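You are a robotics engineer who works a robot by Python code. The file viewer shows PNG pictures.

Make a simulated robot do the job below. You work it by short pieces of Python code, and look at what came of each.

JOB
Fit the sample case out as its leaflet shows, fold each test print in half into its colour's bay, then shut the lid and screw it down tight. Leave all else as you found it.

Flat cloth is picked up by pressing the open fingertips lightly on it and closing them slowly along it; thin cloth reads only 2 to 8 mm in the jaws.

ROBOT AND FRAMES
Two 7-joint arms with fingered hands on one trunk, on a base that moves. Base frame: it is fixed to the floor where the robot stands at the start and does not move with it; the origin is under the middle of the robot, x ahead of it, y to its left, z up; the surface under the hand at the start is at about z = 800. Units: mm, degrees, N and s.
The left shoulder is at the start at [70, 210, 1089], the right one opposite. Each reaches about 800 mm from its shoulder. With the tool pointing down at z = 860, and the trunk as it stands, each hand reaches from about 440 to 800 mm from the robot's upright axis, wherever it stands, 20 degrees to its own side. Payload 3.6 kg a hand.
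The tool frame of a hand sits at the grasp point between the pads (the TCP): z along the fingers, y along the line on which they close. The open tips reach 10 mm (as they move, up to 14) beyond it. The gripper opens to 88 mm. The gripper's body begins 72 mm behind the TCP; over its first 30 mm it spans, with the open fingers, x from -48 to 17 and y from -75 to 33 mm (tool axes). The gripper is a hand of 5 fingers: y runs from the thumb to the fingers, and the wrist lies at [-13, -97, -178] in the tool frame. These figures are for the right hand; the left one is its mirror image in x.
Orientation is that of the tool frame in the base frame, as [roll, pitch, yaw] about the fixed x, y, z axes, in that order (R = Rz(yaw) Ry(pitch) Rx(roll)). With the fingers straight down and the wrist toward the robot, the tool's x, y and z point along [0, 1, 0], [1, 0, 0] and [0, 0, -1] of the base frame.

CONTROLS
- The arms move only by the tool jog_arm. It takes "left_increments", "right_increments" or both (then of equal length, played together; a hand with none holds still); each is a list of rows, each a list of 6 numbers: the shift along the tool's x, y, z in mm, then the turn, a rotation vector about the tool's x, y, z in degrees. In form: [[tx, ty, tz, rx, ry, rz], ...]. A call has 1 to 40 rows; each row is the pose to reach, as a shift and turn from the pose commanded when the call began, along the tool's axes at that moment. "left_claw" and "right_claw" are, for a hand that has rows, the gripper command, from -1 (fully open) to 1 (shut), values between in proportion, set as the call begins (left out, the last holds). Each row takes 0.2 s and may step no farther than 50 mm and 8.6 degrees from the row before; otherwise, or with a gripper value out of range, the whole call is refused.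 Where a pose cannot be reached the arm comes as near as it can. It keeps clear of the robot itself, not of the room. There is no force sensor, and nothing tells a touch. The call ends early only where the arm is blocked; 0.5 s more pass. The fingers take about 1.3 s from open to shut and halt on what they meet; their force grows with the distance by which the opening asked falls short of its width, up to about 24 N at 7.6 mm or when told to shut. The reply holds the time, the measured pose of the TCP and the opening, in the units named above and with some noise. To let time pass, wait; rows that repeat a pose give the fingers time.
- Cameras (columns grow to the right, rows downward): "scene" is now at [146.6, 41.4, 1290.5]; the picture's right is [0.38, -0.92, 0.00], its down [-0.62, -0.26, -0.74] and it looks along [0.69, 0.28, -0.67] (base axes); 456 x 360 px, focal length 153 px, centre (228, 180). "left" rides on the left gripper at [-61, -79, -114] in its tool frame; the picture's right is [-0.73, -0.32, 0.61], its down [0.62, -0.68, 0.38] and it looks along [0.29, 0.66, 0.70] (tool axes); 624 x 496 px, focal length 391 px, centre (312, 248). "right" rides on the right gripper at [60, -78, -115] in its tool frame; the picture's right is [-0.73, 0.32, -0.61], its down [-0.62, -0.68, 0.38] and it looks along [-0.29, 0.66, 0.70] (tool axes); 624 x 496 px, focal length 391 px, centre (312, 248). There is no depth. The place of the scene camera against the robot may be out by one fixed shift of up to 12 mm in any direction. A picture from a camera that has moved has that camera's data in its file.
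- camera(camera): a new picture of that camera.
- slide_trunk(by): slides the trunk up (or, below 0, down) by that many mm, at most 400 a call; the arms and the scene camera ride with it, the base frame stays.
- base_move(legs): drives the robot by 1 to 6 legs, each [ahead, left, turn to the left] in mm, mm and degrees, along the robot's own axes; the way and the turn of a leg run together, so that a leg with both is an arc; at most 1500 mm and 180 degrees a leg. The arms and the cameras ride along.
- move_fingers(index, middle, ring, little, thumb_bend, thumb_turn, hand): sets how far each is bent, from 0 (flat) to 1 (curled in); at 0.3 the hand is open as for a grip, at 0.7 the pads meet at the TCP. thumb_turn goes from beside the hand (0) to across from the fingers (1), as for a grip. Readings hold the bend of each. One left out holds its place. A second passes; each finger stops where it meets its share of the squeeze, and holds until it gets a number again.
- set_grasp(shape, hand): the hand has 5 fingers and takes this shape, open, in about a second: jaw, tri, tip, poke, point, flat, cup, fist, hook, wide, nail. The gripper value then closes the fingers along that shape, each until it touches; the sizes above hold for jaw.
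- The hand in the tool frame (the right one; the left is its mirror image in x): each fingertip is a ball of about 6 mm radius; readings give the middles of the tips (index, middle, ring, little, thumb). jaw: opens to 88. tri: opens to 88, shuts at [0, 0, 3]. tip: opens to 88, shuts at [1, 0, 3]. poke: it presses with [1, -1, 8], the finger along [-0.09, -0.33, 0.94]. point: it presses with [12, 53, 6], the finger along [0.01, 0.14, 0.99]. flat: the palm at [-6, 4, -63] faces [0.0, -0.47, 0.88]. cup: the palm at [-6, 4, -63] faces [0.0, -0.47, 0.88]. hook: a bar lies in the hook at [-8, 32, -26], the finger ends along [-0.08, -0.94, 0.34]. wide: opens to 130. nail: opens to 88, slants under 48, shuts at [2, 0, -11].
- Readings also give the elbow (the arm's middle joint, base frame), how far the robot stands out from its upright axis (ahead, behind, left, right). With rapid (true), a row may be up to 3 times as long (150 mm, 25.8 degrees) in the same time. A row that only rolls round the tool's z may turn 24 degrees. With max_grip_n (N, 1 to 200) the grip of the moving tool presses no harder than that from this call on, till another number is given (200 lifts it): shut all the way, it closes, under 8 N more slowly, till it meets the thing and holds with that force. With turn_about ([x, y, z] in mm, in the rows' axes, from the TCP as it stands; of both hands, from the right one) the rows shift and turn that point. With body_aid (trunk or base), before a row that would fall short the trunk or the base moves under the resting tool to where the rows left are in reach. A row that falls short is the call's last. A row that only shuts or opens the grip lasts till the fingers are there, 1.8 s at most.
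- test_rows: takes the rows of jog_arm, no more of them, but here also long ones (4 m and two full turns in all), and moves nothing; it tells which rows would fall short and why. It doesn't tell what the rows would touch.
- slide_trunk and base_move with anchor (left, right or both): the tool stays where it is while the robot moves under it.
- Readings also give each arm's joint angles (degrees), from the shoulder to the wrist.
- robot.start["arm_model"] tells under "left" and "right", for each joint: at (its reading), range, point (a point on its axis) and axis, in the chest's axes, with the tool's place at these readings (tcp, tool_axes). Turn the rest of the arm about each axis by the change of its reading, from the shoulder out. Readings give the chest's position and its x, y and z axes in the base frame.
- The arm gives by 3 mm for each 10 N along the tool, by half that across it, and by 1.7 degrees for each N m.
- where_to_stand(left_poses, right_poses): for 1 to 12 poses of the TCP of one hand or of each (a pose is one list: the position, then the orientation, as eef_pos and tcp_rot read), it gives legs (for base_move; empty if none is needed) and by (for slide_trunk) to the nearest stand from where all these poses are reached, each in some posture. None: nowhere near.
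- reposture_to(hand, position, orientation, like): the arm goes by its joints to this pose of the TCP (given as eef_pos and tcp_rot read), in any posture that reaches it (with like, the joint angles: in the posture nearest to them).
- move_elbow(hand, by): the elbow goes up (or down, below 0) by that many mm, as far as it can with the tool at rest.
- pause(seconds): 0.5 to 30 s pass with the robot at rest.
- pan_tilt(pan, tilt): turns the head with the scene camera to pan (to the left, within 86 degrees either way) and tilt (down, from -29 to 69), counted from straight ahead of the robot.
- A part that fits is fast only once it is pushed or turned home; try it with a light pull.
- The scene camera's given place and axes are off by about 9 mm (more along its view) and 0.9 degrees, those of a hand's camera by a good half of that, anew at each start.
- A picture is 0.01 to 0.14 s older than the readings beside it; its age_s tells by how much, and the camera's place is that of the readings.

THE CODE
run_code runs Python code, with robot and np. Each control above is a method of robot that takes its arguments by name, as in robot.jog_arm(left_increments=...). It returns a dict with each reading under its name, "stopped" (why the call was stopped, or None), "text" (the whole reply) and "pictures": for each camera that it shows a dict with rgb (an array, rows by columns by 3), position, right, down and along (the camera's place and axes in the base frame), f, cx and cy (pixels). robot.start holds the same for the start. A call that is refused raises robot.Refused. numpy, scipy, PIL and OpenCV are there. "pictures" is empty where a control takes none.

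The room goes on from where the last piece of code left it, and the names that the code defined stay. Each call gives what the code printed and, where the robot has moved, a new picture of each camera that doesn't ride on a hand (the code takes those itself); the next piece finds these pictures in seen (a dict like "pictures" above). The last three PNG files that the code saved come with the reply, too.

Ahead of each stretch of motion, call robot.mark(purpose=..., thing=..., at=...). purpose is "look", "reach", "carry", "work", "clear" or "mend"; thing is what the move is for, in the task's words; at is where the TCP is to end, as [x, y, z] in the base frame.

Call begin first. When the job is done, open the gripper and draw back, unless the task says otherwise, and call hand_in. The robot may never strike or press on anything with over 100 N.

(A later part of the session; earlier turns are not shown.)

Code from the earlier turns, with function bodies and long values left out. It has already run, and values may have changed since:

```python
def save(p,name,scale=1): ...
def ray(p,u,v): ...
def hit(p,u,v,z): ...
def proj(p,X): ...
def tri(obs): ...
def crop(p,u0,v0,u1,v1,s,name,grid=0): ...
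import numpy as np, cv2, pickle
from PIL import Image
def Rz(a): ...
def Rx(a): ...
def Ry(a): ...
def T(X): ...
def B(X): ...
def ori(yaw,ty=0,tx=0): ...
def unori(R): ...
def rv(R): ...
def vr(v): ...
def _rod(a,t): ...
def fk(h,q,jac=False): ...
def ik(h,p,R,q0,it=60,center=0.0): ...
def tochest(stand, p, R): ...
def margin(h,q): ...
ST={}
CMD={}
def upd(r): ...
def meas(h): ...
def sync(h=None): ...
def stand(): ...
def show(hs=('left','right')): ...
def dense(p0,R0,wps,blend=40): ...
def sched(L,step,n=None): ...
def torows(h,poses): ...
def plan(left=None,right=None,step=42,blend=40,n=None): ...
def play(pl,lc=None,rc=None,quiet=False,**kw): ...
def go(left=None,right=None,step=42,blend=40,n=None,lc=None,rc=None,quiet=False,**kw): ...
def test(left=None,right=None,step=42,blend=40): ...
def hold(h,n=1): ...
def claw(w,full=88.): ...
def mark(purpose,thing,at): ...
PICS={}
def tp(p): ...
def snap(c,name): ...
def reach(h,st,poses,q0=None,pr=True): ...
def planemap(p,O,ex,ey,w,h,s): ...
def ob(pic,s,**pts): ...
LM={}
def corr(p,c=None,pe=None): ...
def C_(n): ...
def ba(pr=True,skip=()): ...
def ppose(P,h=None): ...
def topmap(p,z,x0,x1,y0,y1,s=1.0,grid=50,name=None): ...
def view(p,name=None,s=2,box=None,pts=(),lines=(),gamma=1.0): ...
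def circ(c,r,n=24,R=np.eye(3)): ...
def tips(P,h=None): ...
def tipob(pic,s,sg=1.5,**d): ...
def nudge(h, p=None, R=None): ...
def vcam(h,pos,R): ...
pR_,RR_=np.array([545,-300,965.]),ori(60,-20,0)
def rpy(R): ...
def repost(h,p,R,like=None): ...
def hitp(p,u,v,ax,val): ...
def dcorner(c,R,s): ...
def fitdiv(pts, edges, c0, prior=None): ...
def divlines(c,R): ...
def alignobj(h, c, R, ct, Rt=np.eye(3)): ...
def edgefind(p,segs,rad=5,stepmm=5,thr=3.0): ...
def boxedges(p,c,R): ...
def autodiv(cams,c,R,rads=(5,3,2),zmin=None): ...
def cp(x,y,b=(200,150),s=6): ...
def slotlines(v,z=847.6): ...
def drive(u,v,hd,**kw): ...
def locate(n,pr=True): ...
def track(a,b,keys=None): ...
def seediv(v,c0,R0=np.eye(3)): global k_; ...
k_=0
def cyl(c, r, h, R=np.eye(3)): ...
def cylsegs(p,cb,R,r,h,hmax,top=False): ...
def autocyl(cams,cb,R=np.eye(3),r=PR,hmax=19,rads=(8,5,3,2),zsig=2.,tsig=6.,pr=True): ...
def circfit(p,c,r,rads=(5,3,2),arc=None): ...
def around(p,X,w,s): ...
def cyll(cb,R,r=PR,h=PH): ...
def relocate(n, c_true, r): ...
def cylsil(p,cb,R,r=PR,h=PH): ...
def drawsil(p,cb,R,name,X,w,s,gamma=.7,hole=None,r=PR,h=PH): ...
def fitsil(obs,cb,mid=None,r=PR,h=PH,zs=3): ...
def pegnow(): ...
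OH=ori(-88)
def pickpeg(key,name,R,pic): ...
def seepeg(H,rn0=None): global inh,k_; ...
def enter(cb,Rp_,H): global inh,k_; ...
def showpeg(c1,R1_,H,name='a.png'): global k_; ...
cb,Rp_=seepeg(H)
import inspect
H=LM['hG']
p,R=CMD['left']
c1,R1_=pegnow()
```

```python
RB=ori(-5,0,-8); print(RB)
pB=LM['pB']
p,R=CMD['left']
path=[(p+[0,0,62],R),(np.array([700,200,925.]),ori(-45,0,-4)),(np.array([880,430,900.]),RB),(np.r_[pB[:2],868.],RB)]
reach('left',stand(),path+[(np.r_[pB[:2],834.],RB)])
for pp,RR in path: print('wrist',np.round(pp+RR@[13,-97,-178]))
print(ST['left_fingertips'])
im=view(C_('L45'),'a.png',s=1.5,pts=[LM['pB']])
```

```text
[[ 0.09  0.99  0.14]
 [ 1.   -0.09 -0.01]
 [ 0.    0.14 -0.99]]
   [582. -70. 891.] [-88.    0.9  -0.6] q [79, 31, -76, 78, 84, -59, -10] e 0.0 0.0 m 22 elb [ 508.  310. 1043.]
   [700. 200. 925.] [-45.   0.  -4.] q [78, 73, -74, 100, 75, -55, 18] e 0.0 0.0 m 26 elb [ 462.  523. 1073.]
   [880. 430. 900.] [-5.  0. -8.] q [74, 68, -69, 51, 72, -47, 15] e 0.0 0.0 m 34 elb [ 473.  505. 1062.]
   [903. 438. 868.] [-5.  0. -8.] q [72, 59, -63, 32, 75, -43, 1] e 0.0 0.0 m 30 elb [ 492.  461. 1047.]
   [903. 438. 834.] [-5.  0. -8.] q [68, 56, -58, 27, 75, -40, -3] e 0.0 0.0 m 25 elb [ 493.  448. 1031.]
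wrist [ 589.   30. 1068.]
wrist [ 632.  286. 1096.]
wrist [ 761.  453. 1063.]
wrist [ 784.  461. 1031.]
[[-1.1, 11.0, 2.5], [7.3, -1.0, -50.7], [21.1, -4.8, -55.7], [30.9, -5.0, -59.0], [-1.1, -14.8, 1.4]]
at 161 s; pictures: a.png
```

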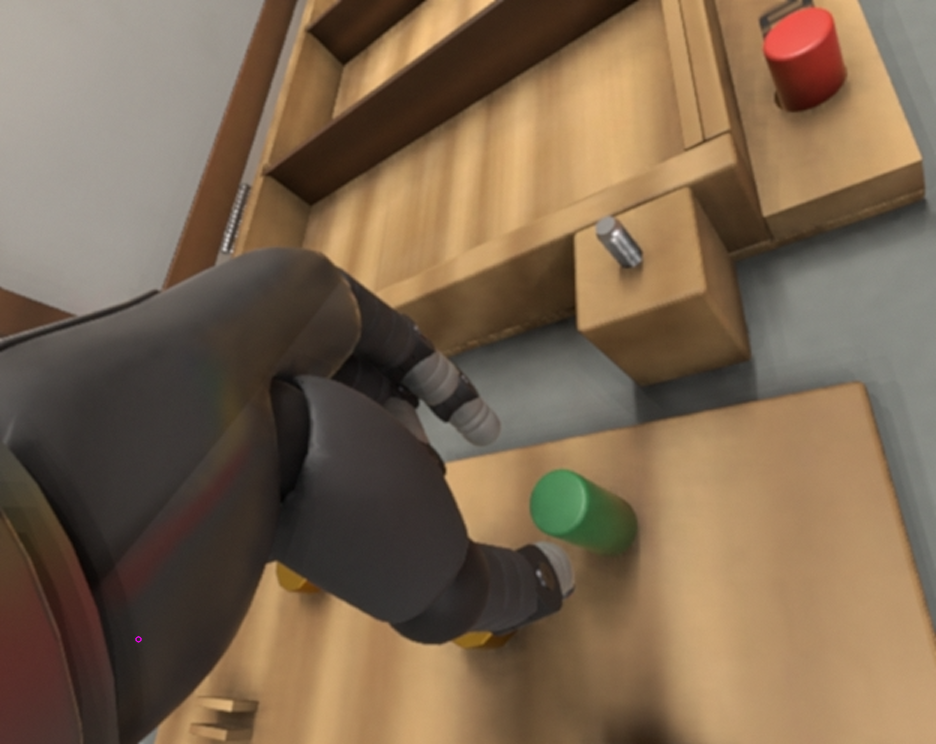

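```python
mark('clear','green peg',[582,-67,893])
p,R=CMD['left']
play({'left':[(p+[0,0,1],R)]},lc=claw(34),quiet=True)
mark('reach','blue peg',np.r_[pB[:2],868.])
go(left=[(p+[0,0,50],R),(np.array([700,200,925.]),ori(-45,0,-4)),(np.array([870,425,900.]),RB),(np.r_[pB[:2],868.],RB)],blend=30,lc=claw(40))
snap('left','L46'); snap('right','R46')
view(C_('L46'),'a.png',s=1.5,pts=[LM['pB']]); view(C_('R46'),'b.png',s=1.5,pts=[LM['hG']+[0,0,21.5],LM['hB']]);
```

```text
left [904.3 440.3 870. ] [-5.1  0.  -7.9] w 41.0 dcmd [1.4 2.6 2. ] [ 0.   0.1 -0.1] q [65, 58, -43, 36, 61, -48, 0] elb [ 487.  467. 1035.]
t 168.3 stand [  35.   218.5  -33.9 1087.9] stopped None
at 168 s; pictures: scene, a.png, b.png
```

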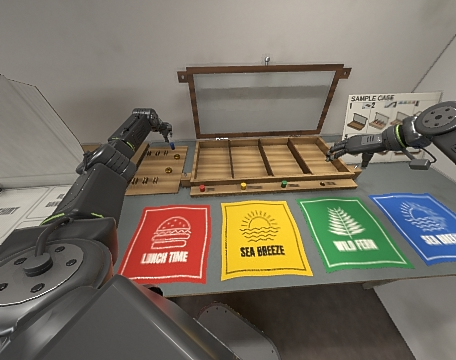

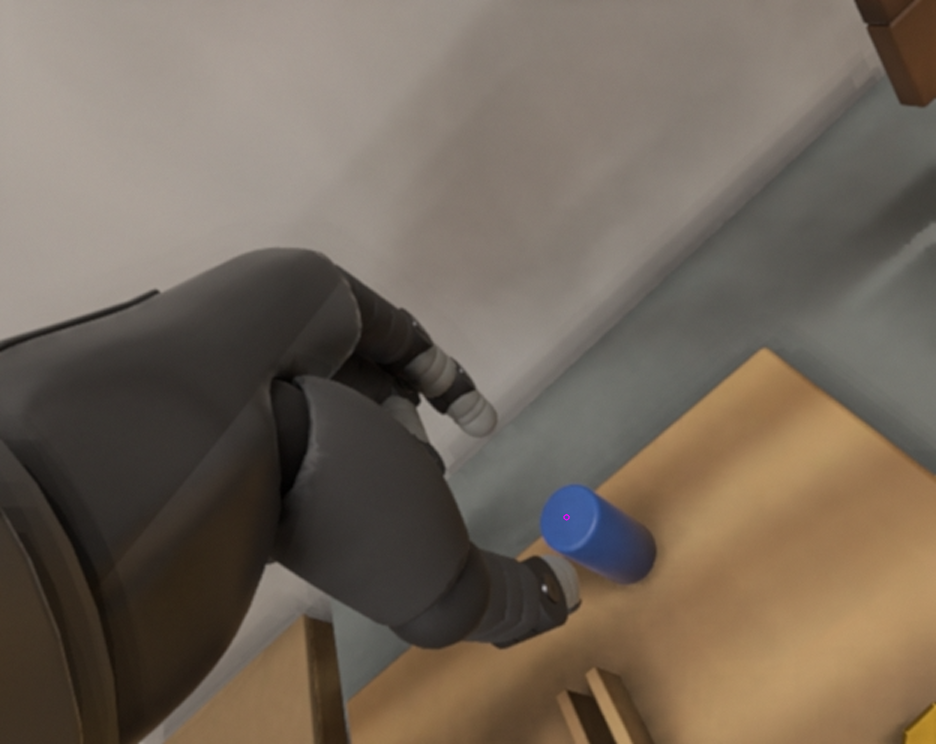

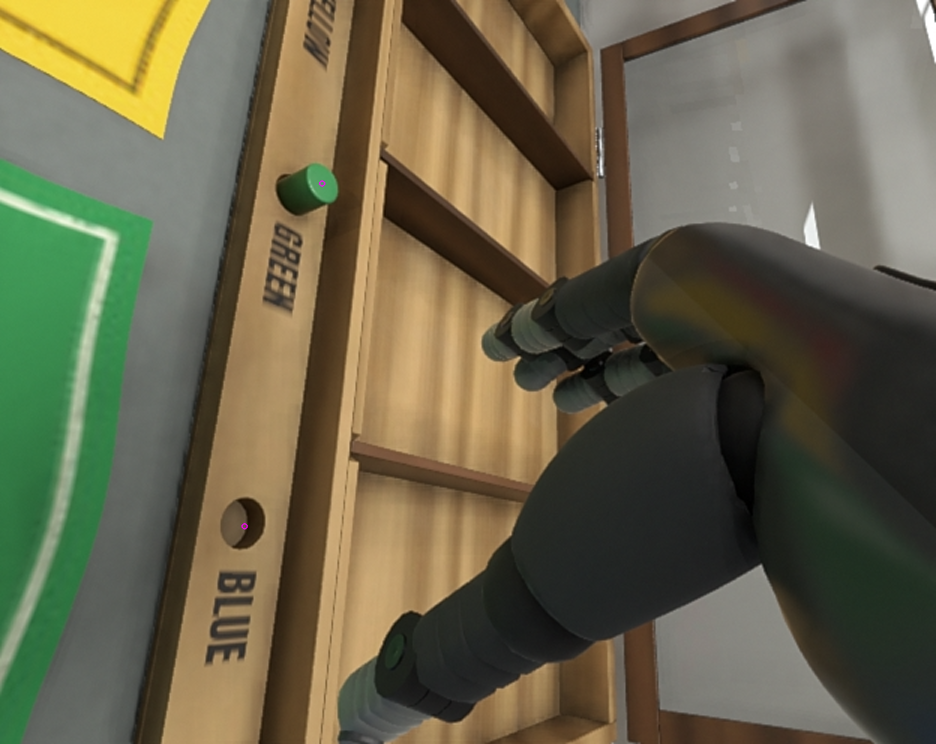

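```python
mark('reach','blue peg',np.r_[pB[:2],834.])
inh=pickpeg('pB','blue peg',RB,'L46')
print(inh)
OB=ori(-88,0,-8)
H=LM['hB']
for v0 in (217,170,130):
    print(v0); reach('left',[34,v0,-33.9,1089],[(H+[0,0,72],OB),(H+[0,0,10],OB)],q0=np.array([64,27,-59,78,71,-64,-14.]))
    reach('right',[34,v0,-33.9,1089],[(np.array([545,-380,963.]),RR_)])
```

```text
cyl bottom [902.7  437.31 806.37] tilt [0. 0.] n 64 med 0.17
left [902.9 436.9 833.2] [-5.2 -0.1 -7.9] w 41.0 dcmd [1.5 2.2 1.6] [-0.1  0.2 -0.3] q [62, 55, -42, 32, 62, -44, -1] elb [ 489.  454. 1017.]
t 170.0 stand [  35.   218.5  -33.9 1087.9] stopped None
left [902.8 437.1 833.3] [-5.2 -0.1 -7.9] w 14.9 dcmd [1.7 2.1 1.7] [-0.1  0.2 -0.3] q [62, 55, -42, 32, 62, -44, -1] elb [ 489.  454. 1017.]
t 172.1 stand [  34.9  218.4  -33.9 1087.9] stopped None
[[0.2, 11.4, 3.0], [6.9, -2.3, -46.4], [21.0, -6.1, -52.2], [30.0, -6.7, -55.9], [0.6, -15.8, 2.3]]
(array([ 0.29, -3.88, 26.65]), array([[ 0.09,  1.  , -0.  ],
       [ 0.99, -0.09,  0.14],
       [ 0.14, -0.01, -0.99]]))
217
   [ 582. -227.  893.] [-88.   0.  -8.] q [81, -7, -59, 21, 82, -54, -37] e 0.0 0.0 m 16 elb [ 420.  132. 1058.]
   [ 582. -227.  831.] [-88.   0.  -8.] q [78, -12, -58, 9, 86, -49, -48] e 6.7 0.2 m 7 elb [ 399.  116. 1042.]
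   [ 545. -380.  963.] [ 60. -20.   0.] q [90, 20, -72, 25, 112, -76, -98] e 48.0 3.5 m 5 elb [ 175. -229. 1097.]
170
   [ 582. -227.  893.] [-88.   0.  -8.] q [76, 10, -66, 52, 81, -55, -21] e 0.0 0.0 m 26 elb [ 472.  160. 1029.]
   [ 582. -227.  831.] [-88.   0.  -8.] q [71, 9, -68, 48, 81, -49, -25] e 0.0 0.0 m 32 elb [ 462.  157. 1002.]
   [ 545. -380.  963.] [ 60. -20.   0.] q [90, 17, -72, 25, 111, -76, -95] e 22.6 1.8 m 5 elb [ 187. -265. 1099.]
130
   [ 582. -227.  893.] [-88.   0.  -8.] q [75, 20, -68, 65, 81, -55, -15] e 0.0 0.0 m 26 elb [ 491.  167. 1022.]
   [ 582. -227.  831.] [-88.   0.  -8.] q [69, 19, -70, 62, 80, -49, -19] e 0.0 0.0 m 32 elb [483. 166. 994.]
   [ 545. -380.  963.] [ 60. -20.   0.] q [92, 9, -69, 15, 107, -79, -97] e 0.0 0.0 m 2 elb [ 214. -274. 1109.]
at 172 s; pictures: scene
```

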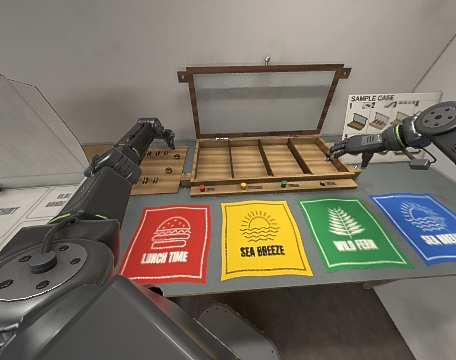

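```python
mark('carry','blue peg',H+[0,0,10])
p,R=CMD['left']
go(left=[(p+[0,0,25],R),(p+[-15,-5,75],R),(np.array([700,200,920.]),ori(-45,0,-8)),(np.array([583,-69,900.]),OB)],blend=30)
drive(34,60,-34)
show()
snap('left','L47'); snap('right','R47')
c1,R1=pegnow(); print(c1-H)
view(C_('L47'),'a.png',s=1.5,pts=[c1,H]); view(C_('R47'),'b.png',s=1.5,pts=[c1,H]);
```

```text
left [583.3 -66.9 901.1] [-88.3  -0.1  -7.7] w 15.6 dcmd [0.3 2.1 1.1] [ 0.3  0.1 -0.3] q [66, 31, -56, 83, 76, -63, -13] elb [498. 325. 992.]
t 176.9 stand [  35.2  216.   -33.9 1089.2] stopped None
stand [  33.99   58.25  -34.2  1089.2 ]
left [ 582.6 -227.5  901.5] [-88.6  -0.1  -7.7] w 15.6 dcmd [0.3 2.1 1.1] [ 0.3  0.1 -0.3] q [66, 31, -56, 83, 76, -63, -13] elb [498. 164. 993.]
right [ 541.1 -383.1  963.6] [ 59.6 -19.7  -0.1] w 87.6 dcmd [-0.4 -1.1 -0.6] [ 0.2  0.3 -0.1] q [88, 23, -75, 55, 106, -68, -72] elb [ 161. -393. 1085.]
t 178.7 stand [  34.    58.3  -34.2 1089.2] stopped None
[ 0.39 -0.31 53.39]
at 179 s; pictures: scene, a.png, b.png
```

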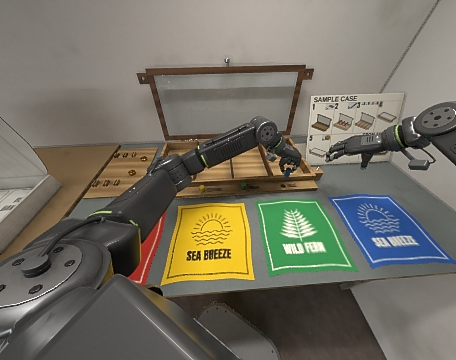

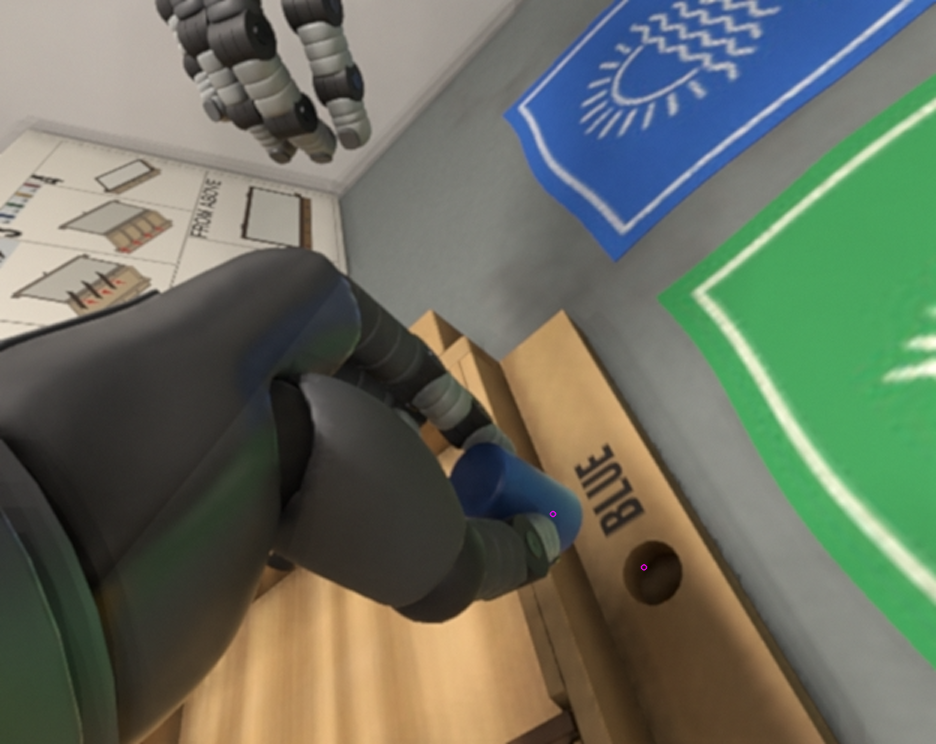

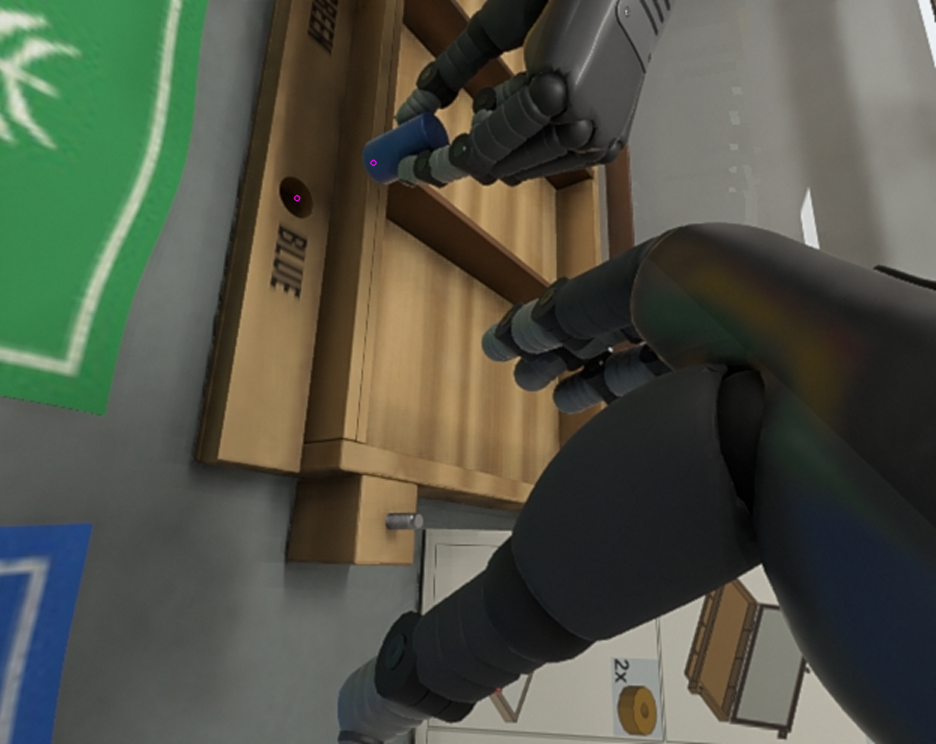

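```python
w=nudge('left',np.r_[meas('left')[0][:2],853.5])
go(left=[w],step=25)
cb,Rp_=seepeg(H)
```

```text
left [ 581.9 -225.9  854.3] [-88.6  -0.2  -7.9] w 16.2 dcmd [-0.3  3.6  1.9] [ 0.1  0.2 -0.3] q [61, 30, -57, 82, 74, -58, -16] elb [490. 168. 970.]
t 179.7 stand [  34.3   60.   -34.2 1089.7] stopped None
hole offs (array([-1.1,  1. ,  0. ]), 66) (array([0.6, 0.8, 0. ]), 65)
cyl bottom [ 583.32 -225.59  828.06] tilt [4.04 1.13] n 67 med 0.17
pred [0.75 0.1  6.19] fit [0.88 1.3  6.89]
(290, 268, 450, 428) (173, 84, 253, 164)
at 180 s; pictures: scene, a.png
```

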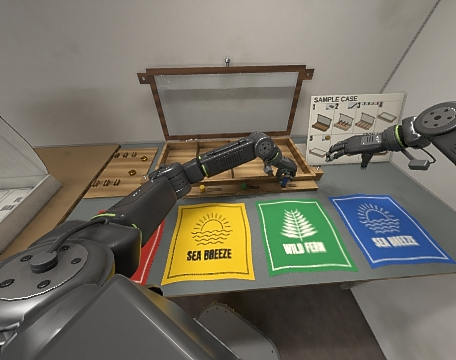

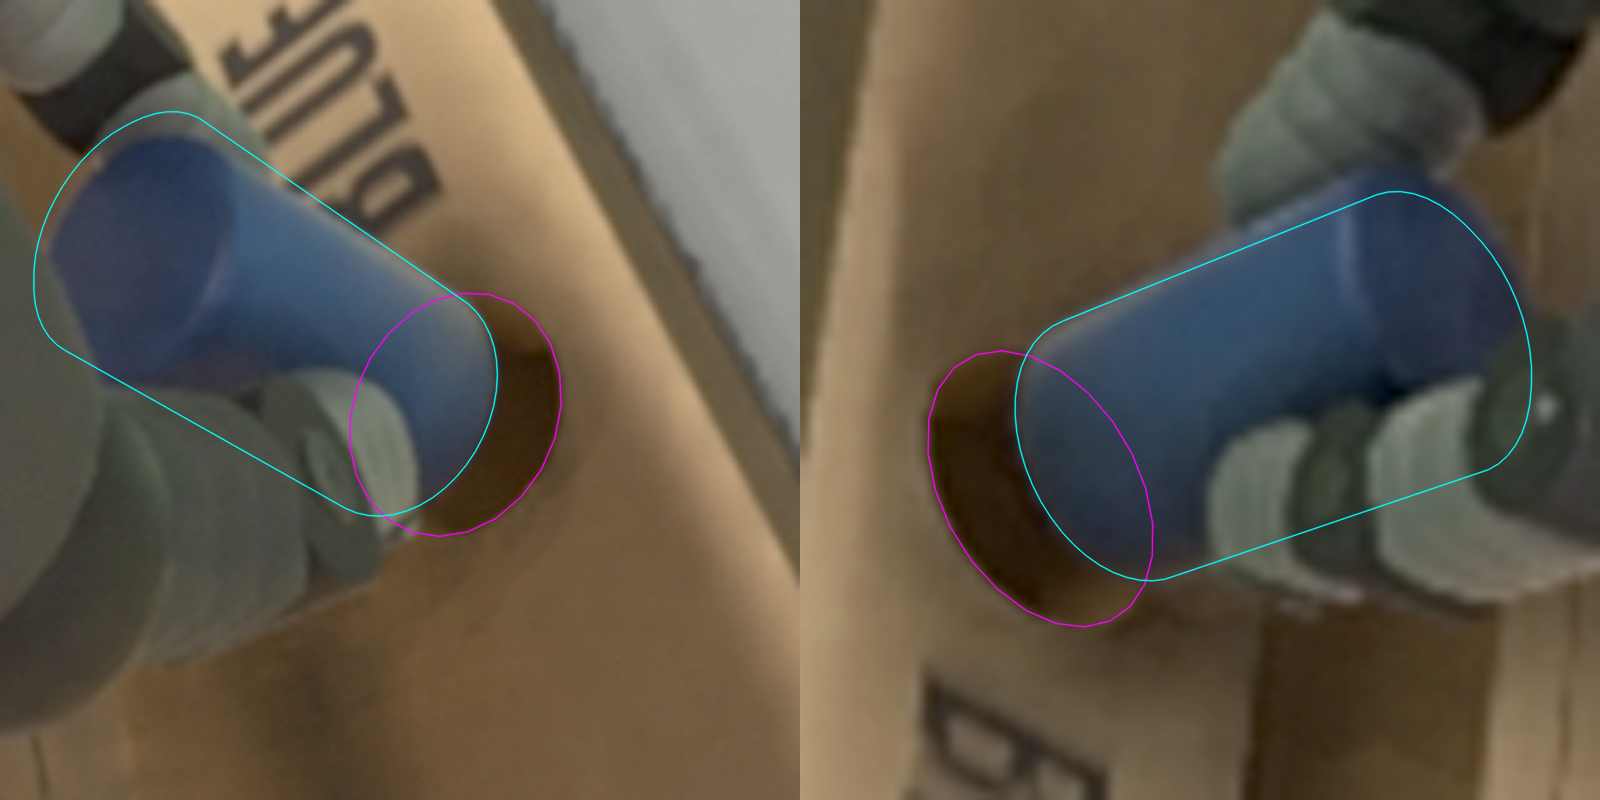

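```python
ln,rn='Lp%d'%k_,'Rp%d'%k_
cb2,Rp2=autocyl([C_(ln),C_(rn)],cb,Rp_,hmax=36,rads=(6,4,2),zsig=1.,tsig=10.)
print(cb2-H)
a,b1=drawsil(C_(ln),cb2,Rp2,None,cb2,160,5,hole=H); b,b2=drawsil(C_(rn),cb2,Rp2,None,cb2+[0,0,10],80,10,hole=H)
Image.fromarray(np.hstack([a,b])).save('a.png')
```

```text
cyl bottom [ 583.31 -226.18  828.15] tilt [-1.05  0.47] n 111 med 0.19
[0.87 0.71 6.98]
at 180 s; pictures: a.png
```

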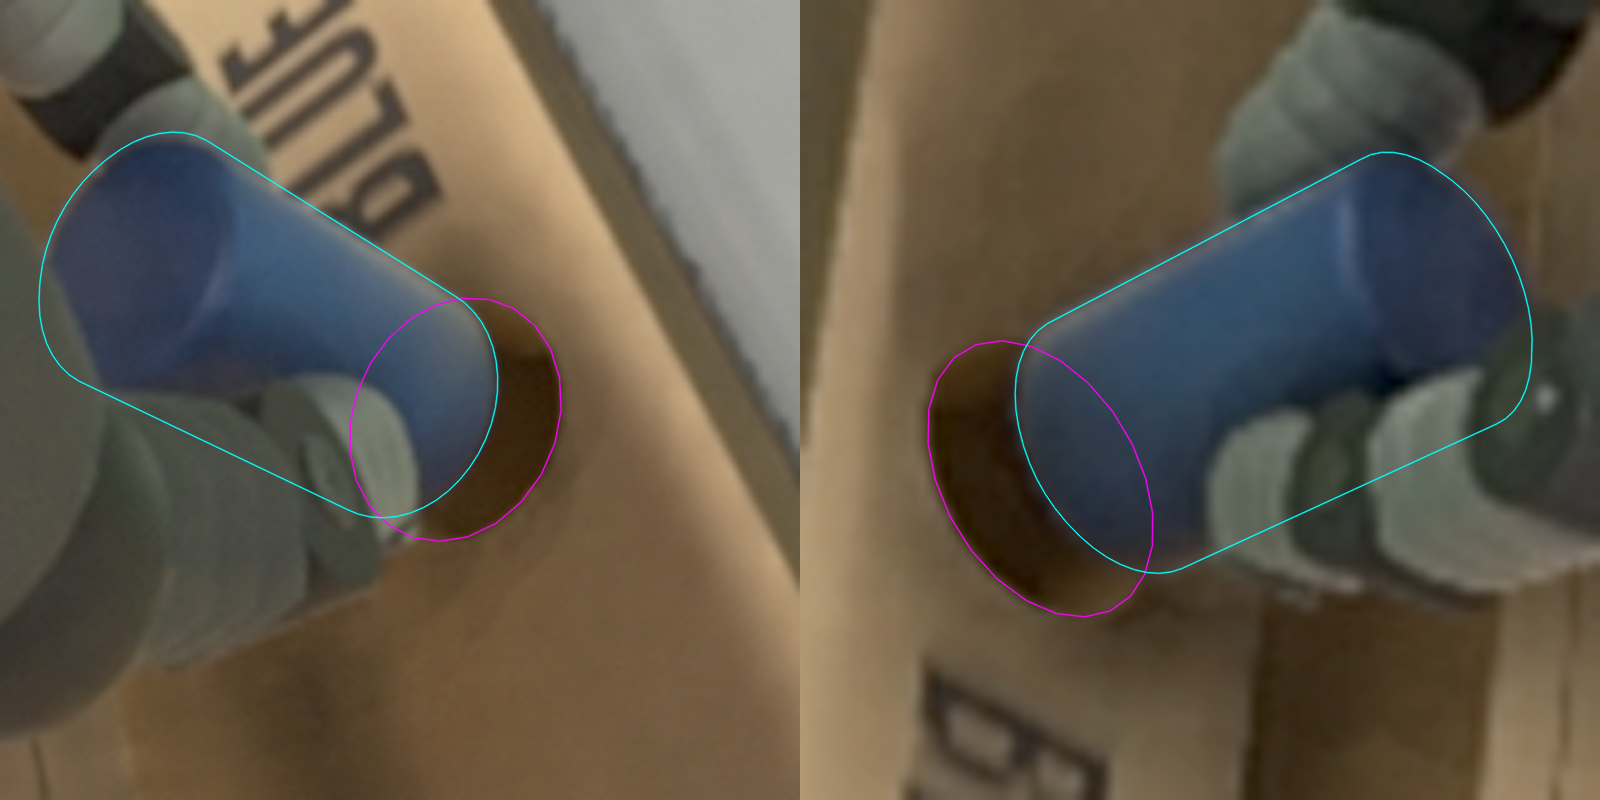

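```python
mark('work','blue peg',H+[0,0,12])
enter(cb2,Rp2,H)
```

```text
peg [ 0.25 -0.76  1.69]
left [ 581.5 -227.   840.9] [-88.7   0.2  -7. ] w 16.8 dcmd [0.5 3.2 0.2] [-0.   0.3 -0.4] q [60, 30, -58, 81, 73, -58, -16] elb [485. 164. 964.]
t 181.5 stand [  34.4   59.9  -34.2 1089.7] stopped None
peg [ 0.59  0.1  -6.41]
at 182 s; pictures: scene, a.png
```

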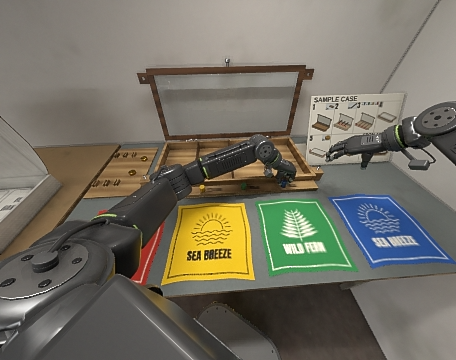

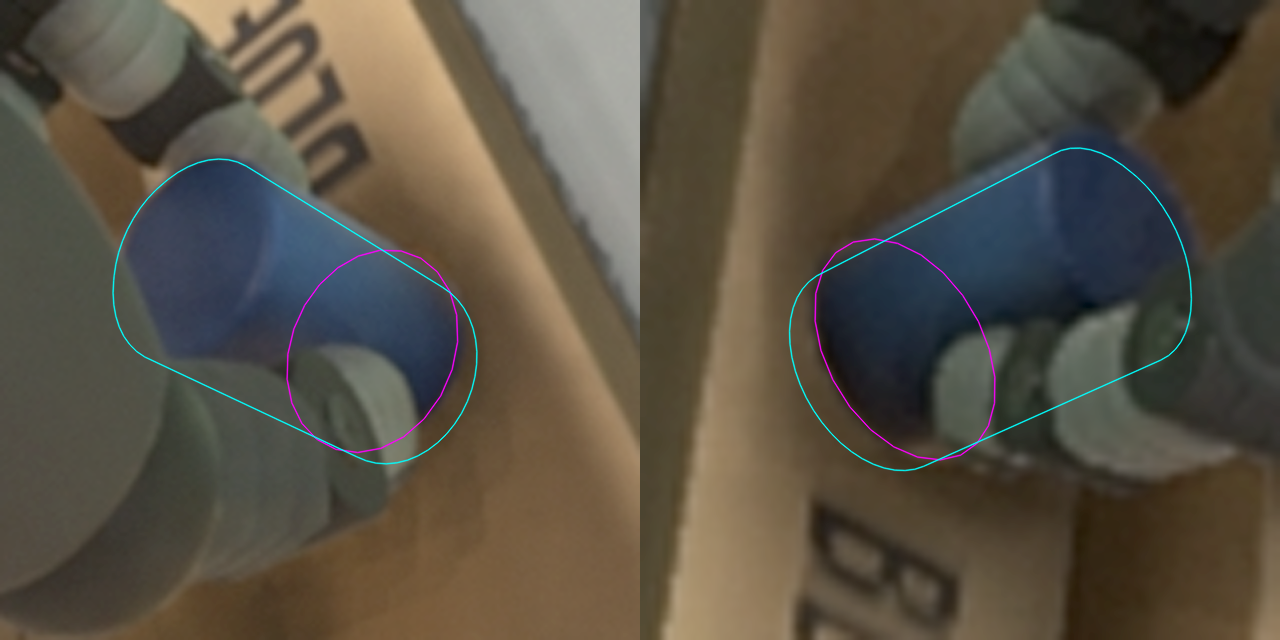

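```python
p,R=CMD['left']
play({'left':[(p+[0,-1,-4.5],R),(p+[-.5,-1,-9.5],R)]})
c1,R1_=pegnow(); print('peg',c1-H)
showpeg(c1,R1_,H)
```

```text
left [ 579.6 -227.8  833.1] [-88.6   0.3  -7.2] w 16.7 dcmd [-0.9  3.4  1.9] [-0.2  0.2 -0.3] q [60, 30, -58, 81, 72, -57, -16] elb [483. 165. 961.]
t 182.3 stand [  34.    60.2  -34.2 1089.8] stopped None
peg [ -1.22  -0.79 -14.21]
at 182 s; pictures: scene, a.png
```

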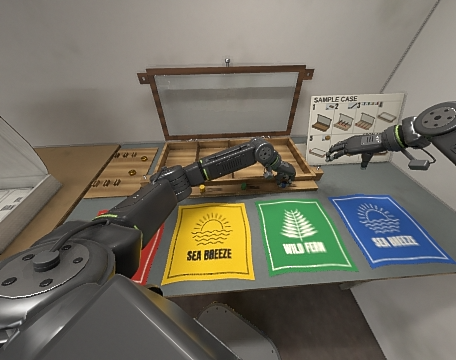

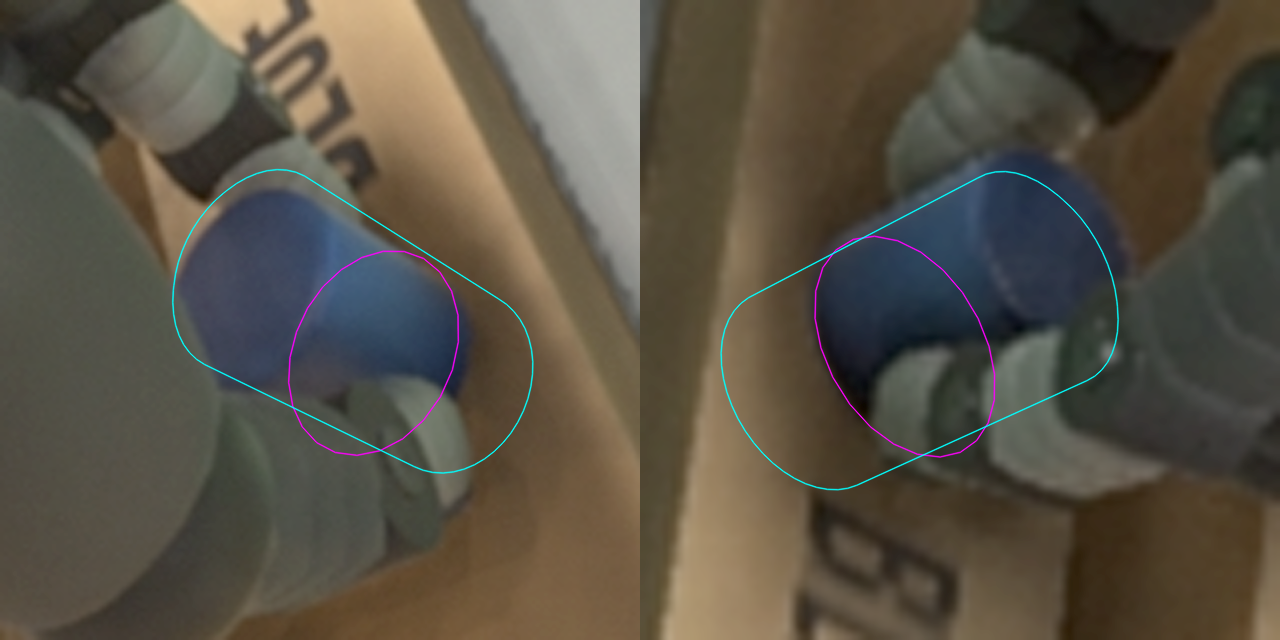

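```python
snap('scene','S50')
c=C_('S50')
topmap(c,801,200,950,-850,550,s=1.0,grid=50,name='a.png')
view(c,'b.png',s=3)
print(ST.keys())
print({k:v for k,v in ST.items() if 'out' in k or 'chest' in k})
```

```text
dict_keys(['stopped', 'text', 'time', 'left_eef_pos', 'left_tcp_rot', 'left_width', 'left_shape', 'left_bend', 'left_fingertips', 'left_joint angles', 'left_elbow', 'right_eef_pos', 'right_tcp_rot', 'right_width', 'right_shape', 'right_bend', 'right_fingertips', 'right_joint angles', 'right_elbow', 'trunk travel left (down, up)', 'robot x, y, heading', 'stands out', 'chest position', 'chest axes', 'head pan, tilt', 'arm_model', 'taken', "right joints allow a turn about the tool's z of", "left joints allow a turn about the tool's z of"])
{'stands out': [702.0, 267.0, 420.0, 378.0], 'chest position': [-5.5, 68.9, 1089.8], 'chest axes': [[1.0, -0.0014, -0.0033], [0.0014, 1.0, -0.0001], [0.0033, 0.0001, 1.0]], "right joints allow a turn about the tool's z of": [180.0, -20.0], "left joints allow a turn about the tool's z of": [50.0, -140.0]}
at 182 s; pictures: a.png, b.png
```

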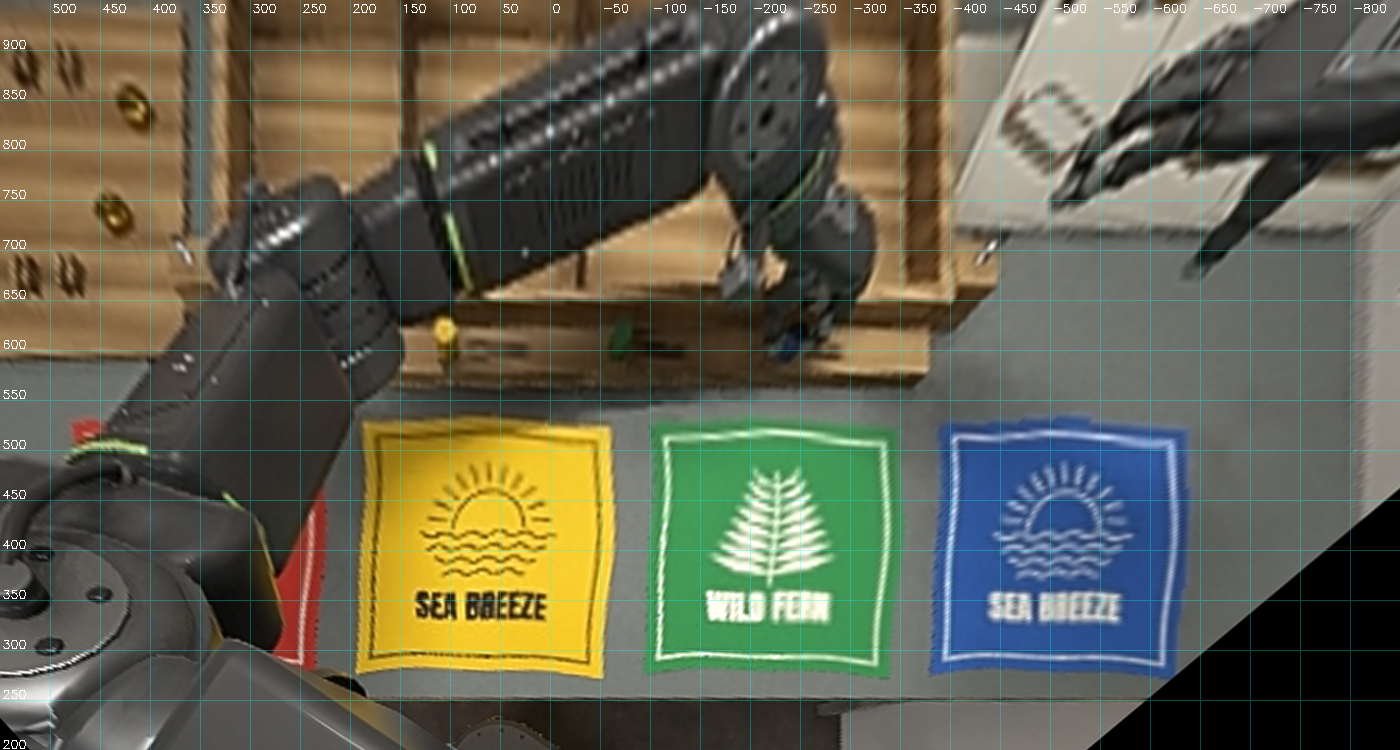

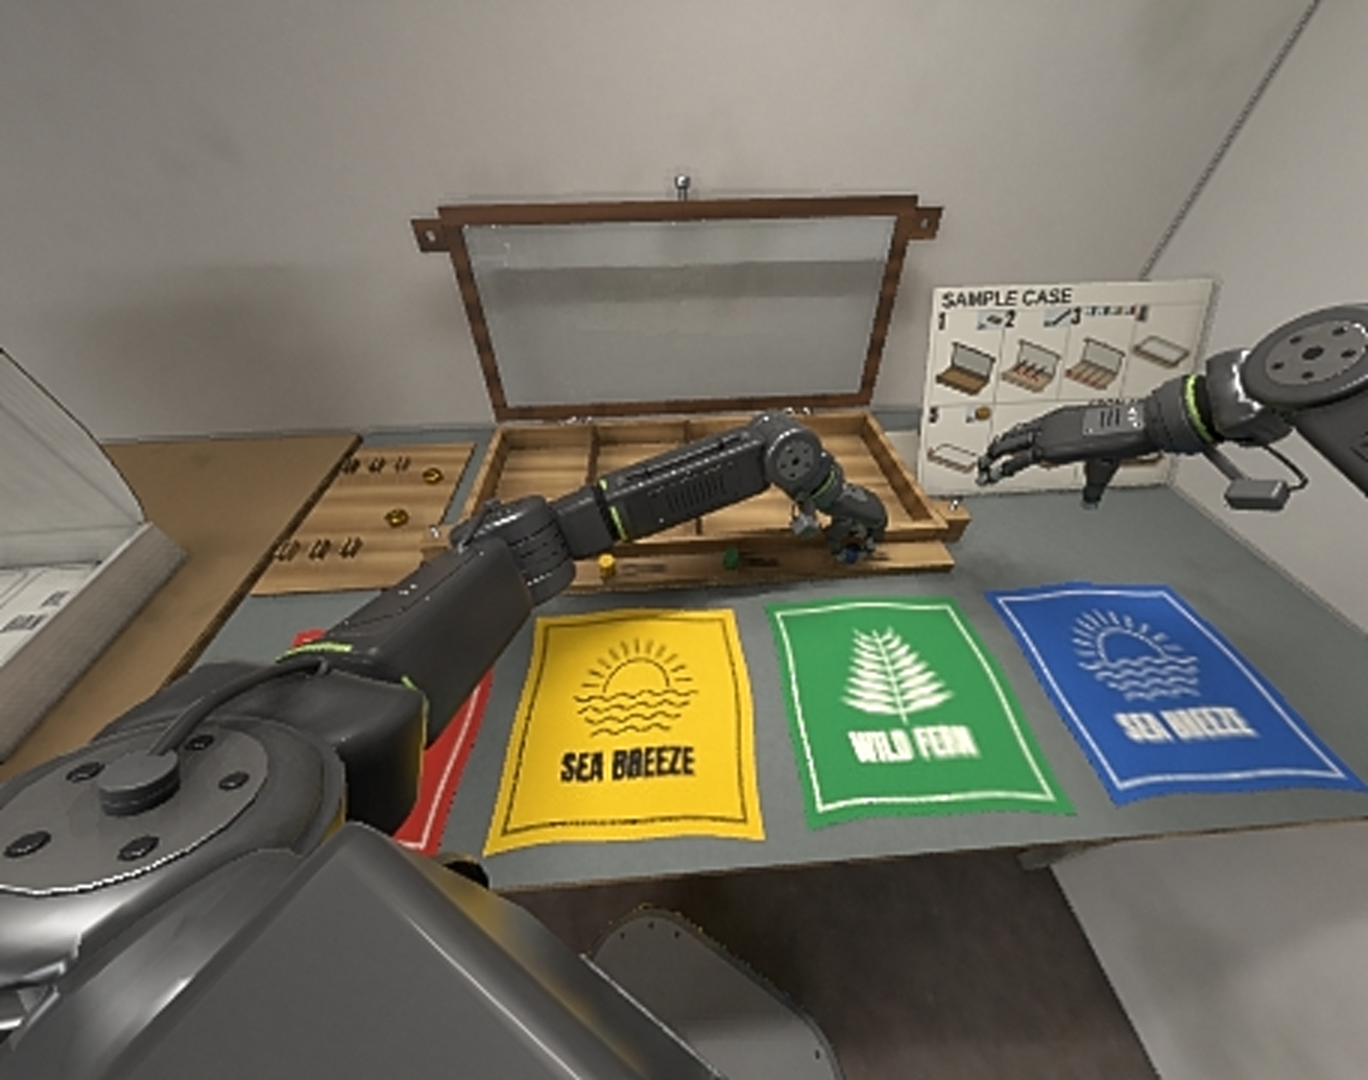

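```python
print([(k,np.round(C_(k)['position']).tolist()) for k in PICS if k.startswith('S')])
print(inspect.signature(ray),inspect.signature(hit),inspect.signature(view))
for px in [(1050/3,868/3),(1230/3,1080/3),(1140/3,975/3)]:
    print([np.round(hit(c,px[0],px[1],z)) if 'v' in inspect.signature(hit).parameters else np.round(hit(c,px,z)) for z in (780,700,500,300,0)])
```

```text
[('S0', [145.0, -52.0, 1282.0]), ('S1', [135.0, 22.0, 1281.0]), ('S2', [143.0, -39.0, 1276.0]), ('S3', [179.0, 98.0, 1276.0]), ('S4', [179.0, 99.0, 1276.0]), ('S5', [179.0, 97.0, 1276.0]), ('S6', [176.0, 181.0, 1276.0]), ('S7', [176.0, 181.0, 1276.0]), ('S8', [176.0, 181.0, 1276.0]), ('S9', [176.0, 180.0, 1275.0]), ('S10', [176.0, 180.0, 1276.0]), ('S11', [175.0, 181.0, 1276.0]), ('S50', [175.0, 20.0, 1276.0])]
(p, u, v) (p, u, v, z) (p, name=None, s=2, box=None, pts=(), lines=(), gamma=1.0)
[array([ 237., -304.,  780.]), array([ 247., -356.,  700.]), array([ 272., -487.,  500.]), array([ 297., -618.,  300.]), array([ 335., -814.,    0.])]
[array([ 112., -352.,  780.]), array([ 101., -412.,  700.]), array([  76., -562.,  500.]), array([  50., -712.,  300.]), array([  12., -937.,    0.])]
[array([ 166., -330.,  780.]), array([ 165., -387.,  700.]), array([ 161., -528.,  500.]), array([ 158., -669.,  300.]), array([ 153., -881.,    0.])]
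at 182 s; pictures: none, as the robot has not moved
```

```python
topmap(c,0,-100,700,-1100,400,s=.8,grid=100,name='a.png')
topmap(C_('S11'),0,-100,700,-1100,400,s=.8,grid=100,name='b.png')
view(c,'c.png',s=6,box=(170,260,456,360),gamma=.6);
```

```text
at 182 s; pictures: a.png, b.png, c.png
```

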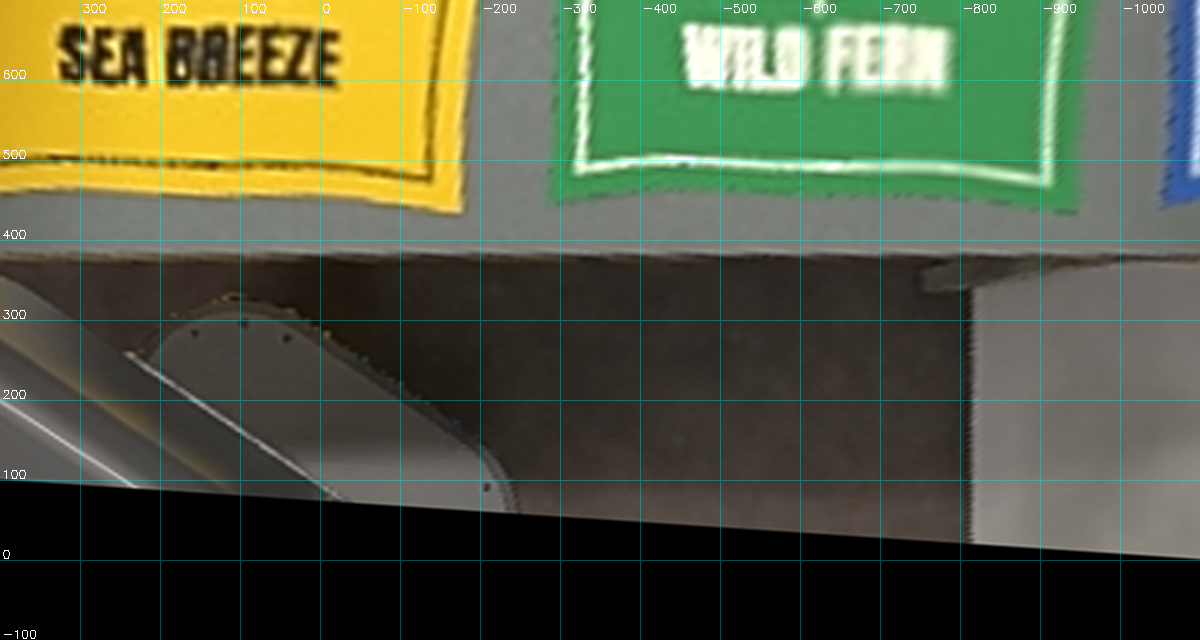

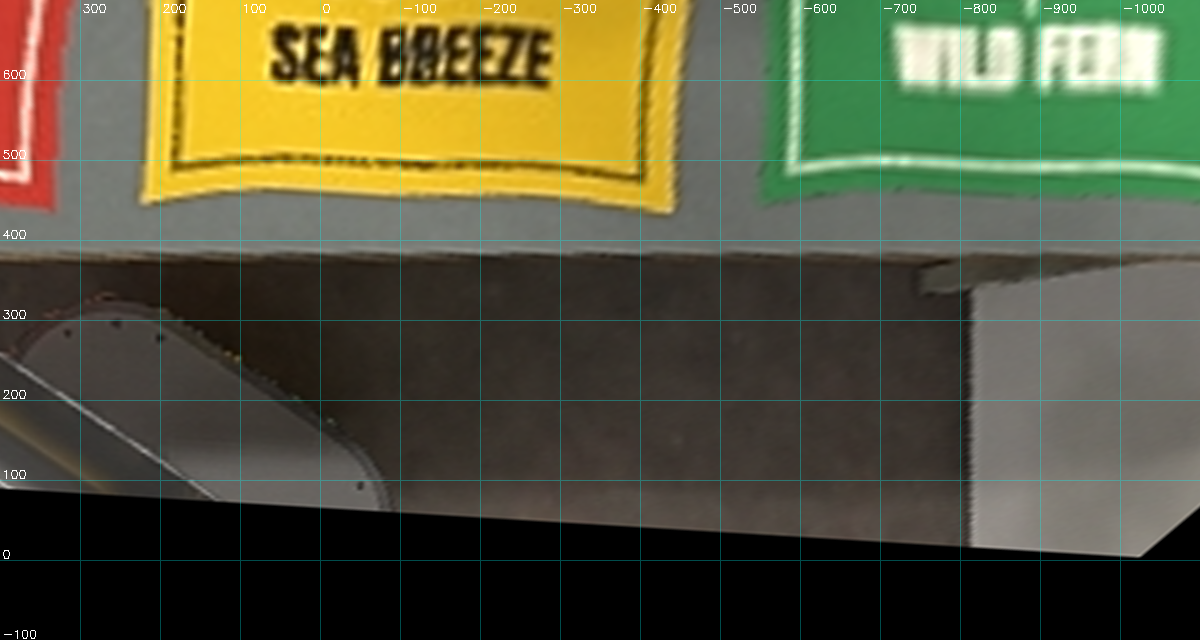

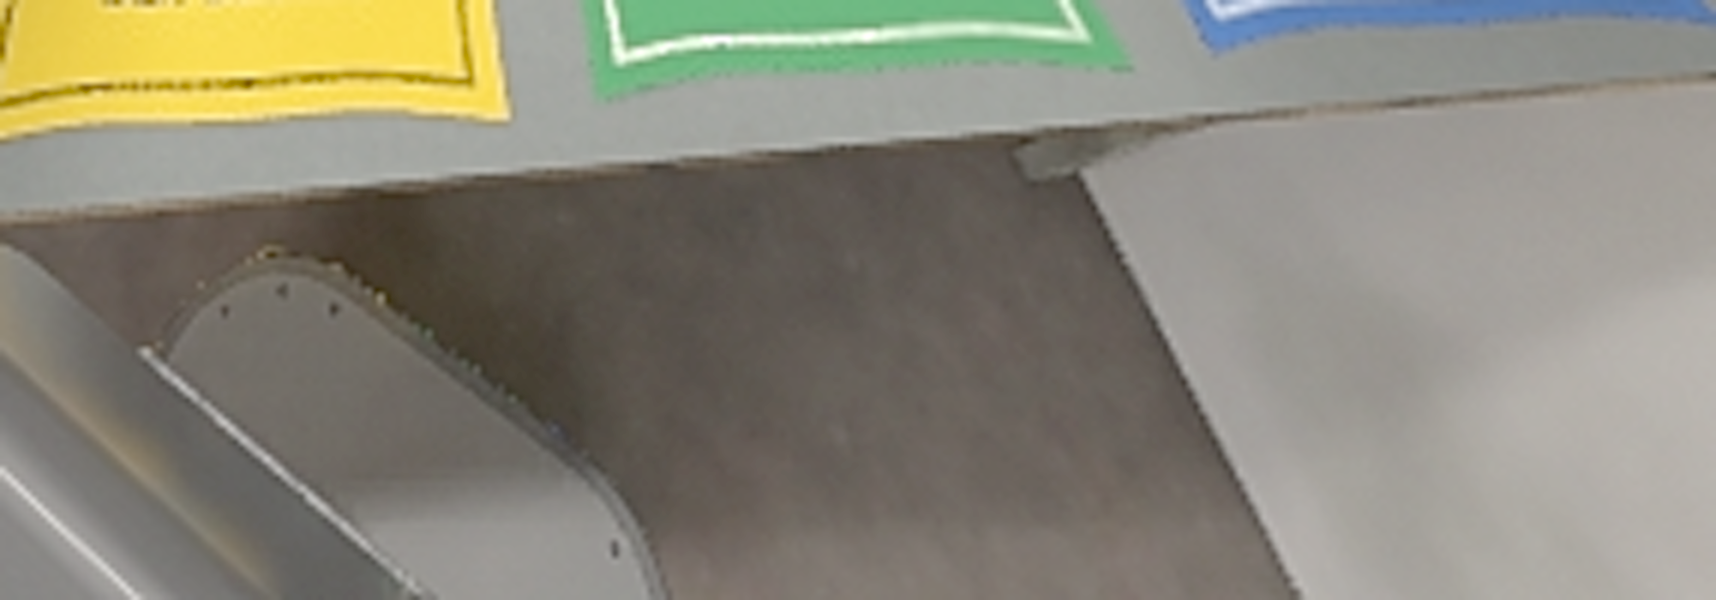

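```python
AM=robot.start['arm_model']
for h in ('left','right'):
    print(h,[j['range'] for j in AM[h]['joints']] if 'joints' in AM[h] else AM[h])
print(ST['trunk travel left (down, up)'])
print(ori(-90,25,0)); print(ori(90,-25,0))
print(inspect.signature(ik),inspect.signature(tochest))
import time
t=time.time(); reach('right',[70,0,-15,1089],[(np.array([661,0,825.]),ori(90,-25,0))]); reach('left',[70,0,-15,1089],[(np.array([856,0,825.]),ori(-90,25,0))]); print(time.time()-t)
```

```text
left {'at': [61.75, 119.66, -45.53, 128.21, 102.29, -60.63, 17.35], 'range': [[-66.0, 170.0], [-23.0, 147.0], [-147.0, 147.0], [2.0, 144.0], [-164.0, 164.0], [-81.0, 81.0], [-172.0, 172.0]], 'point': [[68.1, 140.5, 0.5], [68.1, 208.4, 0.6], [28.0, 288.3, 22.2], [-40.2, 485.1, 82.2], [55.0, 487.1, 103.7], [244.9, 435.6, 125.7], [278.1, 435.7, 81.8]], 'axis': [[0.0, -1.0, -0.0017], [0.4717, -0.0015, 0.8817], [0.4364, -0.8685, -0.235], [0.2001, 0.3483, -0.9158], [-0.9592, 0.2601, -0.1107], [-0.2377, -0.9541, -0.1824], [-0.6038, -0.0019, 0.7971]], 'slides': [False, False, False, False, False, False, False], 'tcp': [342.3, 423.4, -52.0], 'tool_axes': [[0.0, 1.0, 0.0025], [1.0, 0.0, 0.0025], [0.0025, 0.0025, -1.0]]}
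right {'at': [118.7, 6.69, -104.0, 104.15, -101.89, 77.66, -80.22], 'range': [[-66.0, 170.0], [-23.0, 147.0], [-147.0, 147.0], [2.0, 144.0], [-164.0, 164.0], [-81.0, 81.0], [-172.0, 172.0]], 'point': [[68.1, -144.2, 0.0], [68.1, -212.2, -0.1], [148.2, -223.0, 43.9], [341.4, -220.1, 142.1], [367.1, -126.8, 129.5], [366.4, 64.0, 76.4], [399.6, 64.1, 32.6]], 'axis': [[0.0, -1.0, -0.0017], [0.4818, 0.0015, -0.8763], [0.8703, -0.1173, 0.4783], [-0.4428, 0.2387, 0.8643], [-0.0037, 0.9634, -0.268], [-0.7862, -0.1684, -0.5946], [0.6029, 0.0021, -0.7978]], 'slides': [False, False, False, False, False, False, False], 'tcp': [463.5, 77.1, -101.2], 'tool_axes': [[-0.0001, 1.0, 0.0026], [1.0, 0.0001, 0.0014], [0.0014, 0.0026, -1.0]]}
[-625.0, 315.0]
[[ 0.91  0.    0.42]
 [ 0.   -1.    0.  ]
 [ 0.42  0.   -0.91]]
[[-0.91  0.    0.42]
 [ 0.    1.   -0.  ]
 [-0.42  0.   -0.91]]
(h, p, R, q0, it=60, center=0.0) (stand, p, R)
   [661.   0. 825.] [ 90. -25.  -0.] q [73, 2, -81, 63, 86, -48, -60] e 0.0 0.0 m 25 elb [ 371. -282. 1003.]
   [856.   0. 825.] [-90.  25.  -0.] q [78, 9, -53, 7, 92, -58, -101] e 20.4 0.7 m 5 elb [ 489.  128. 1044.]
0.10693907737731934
at 182 s; pictures: none, as the robot has not moved
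```

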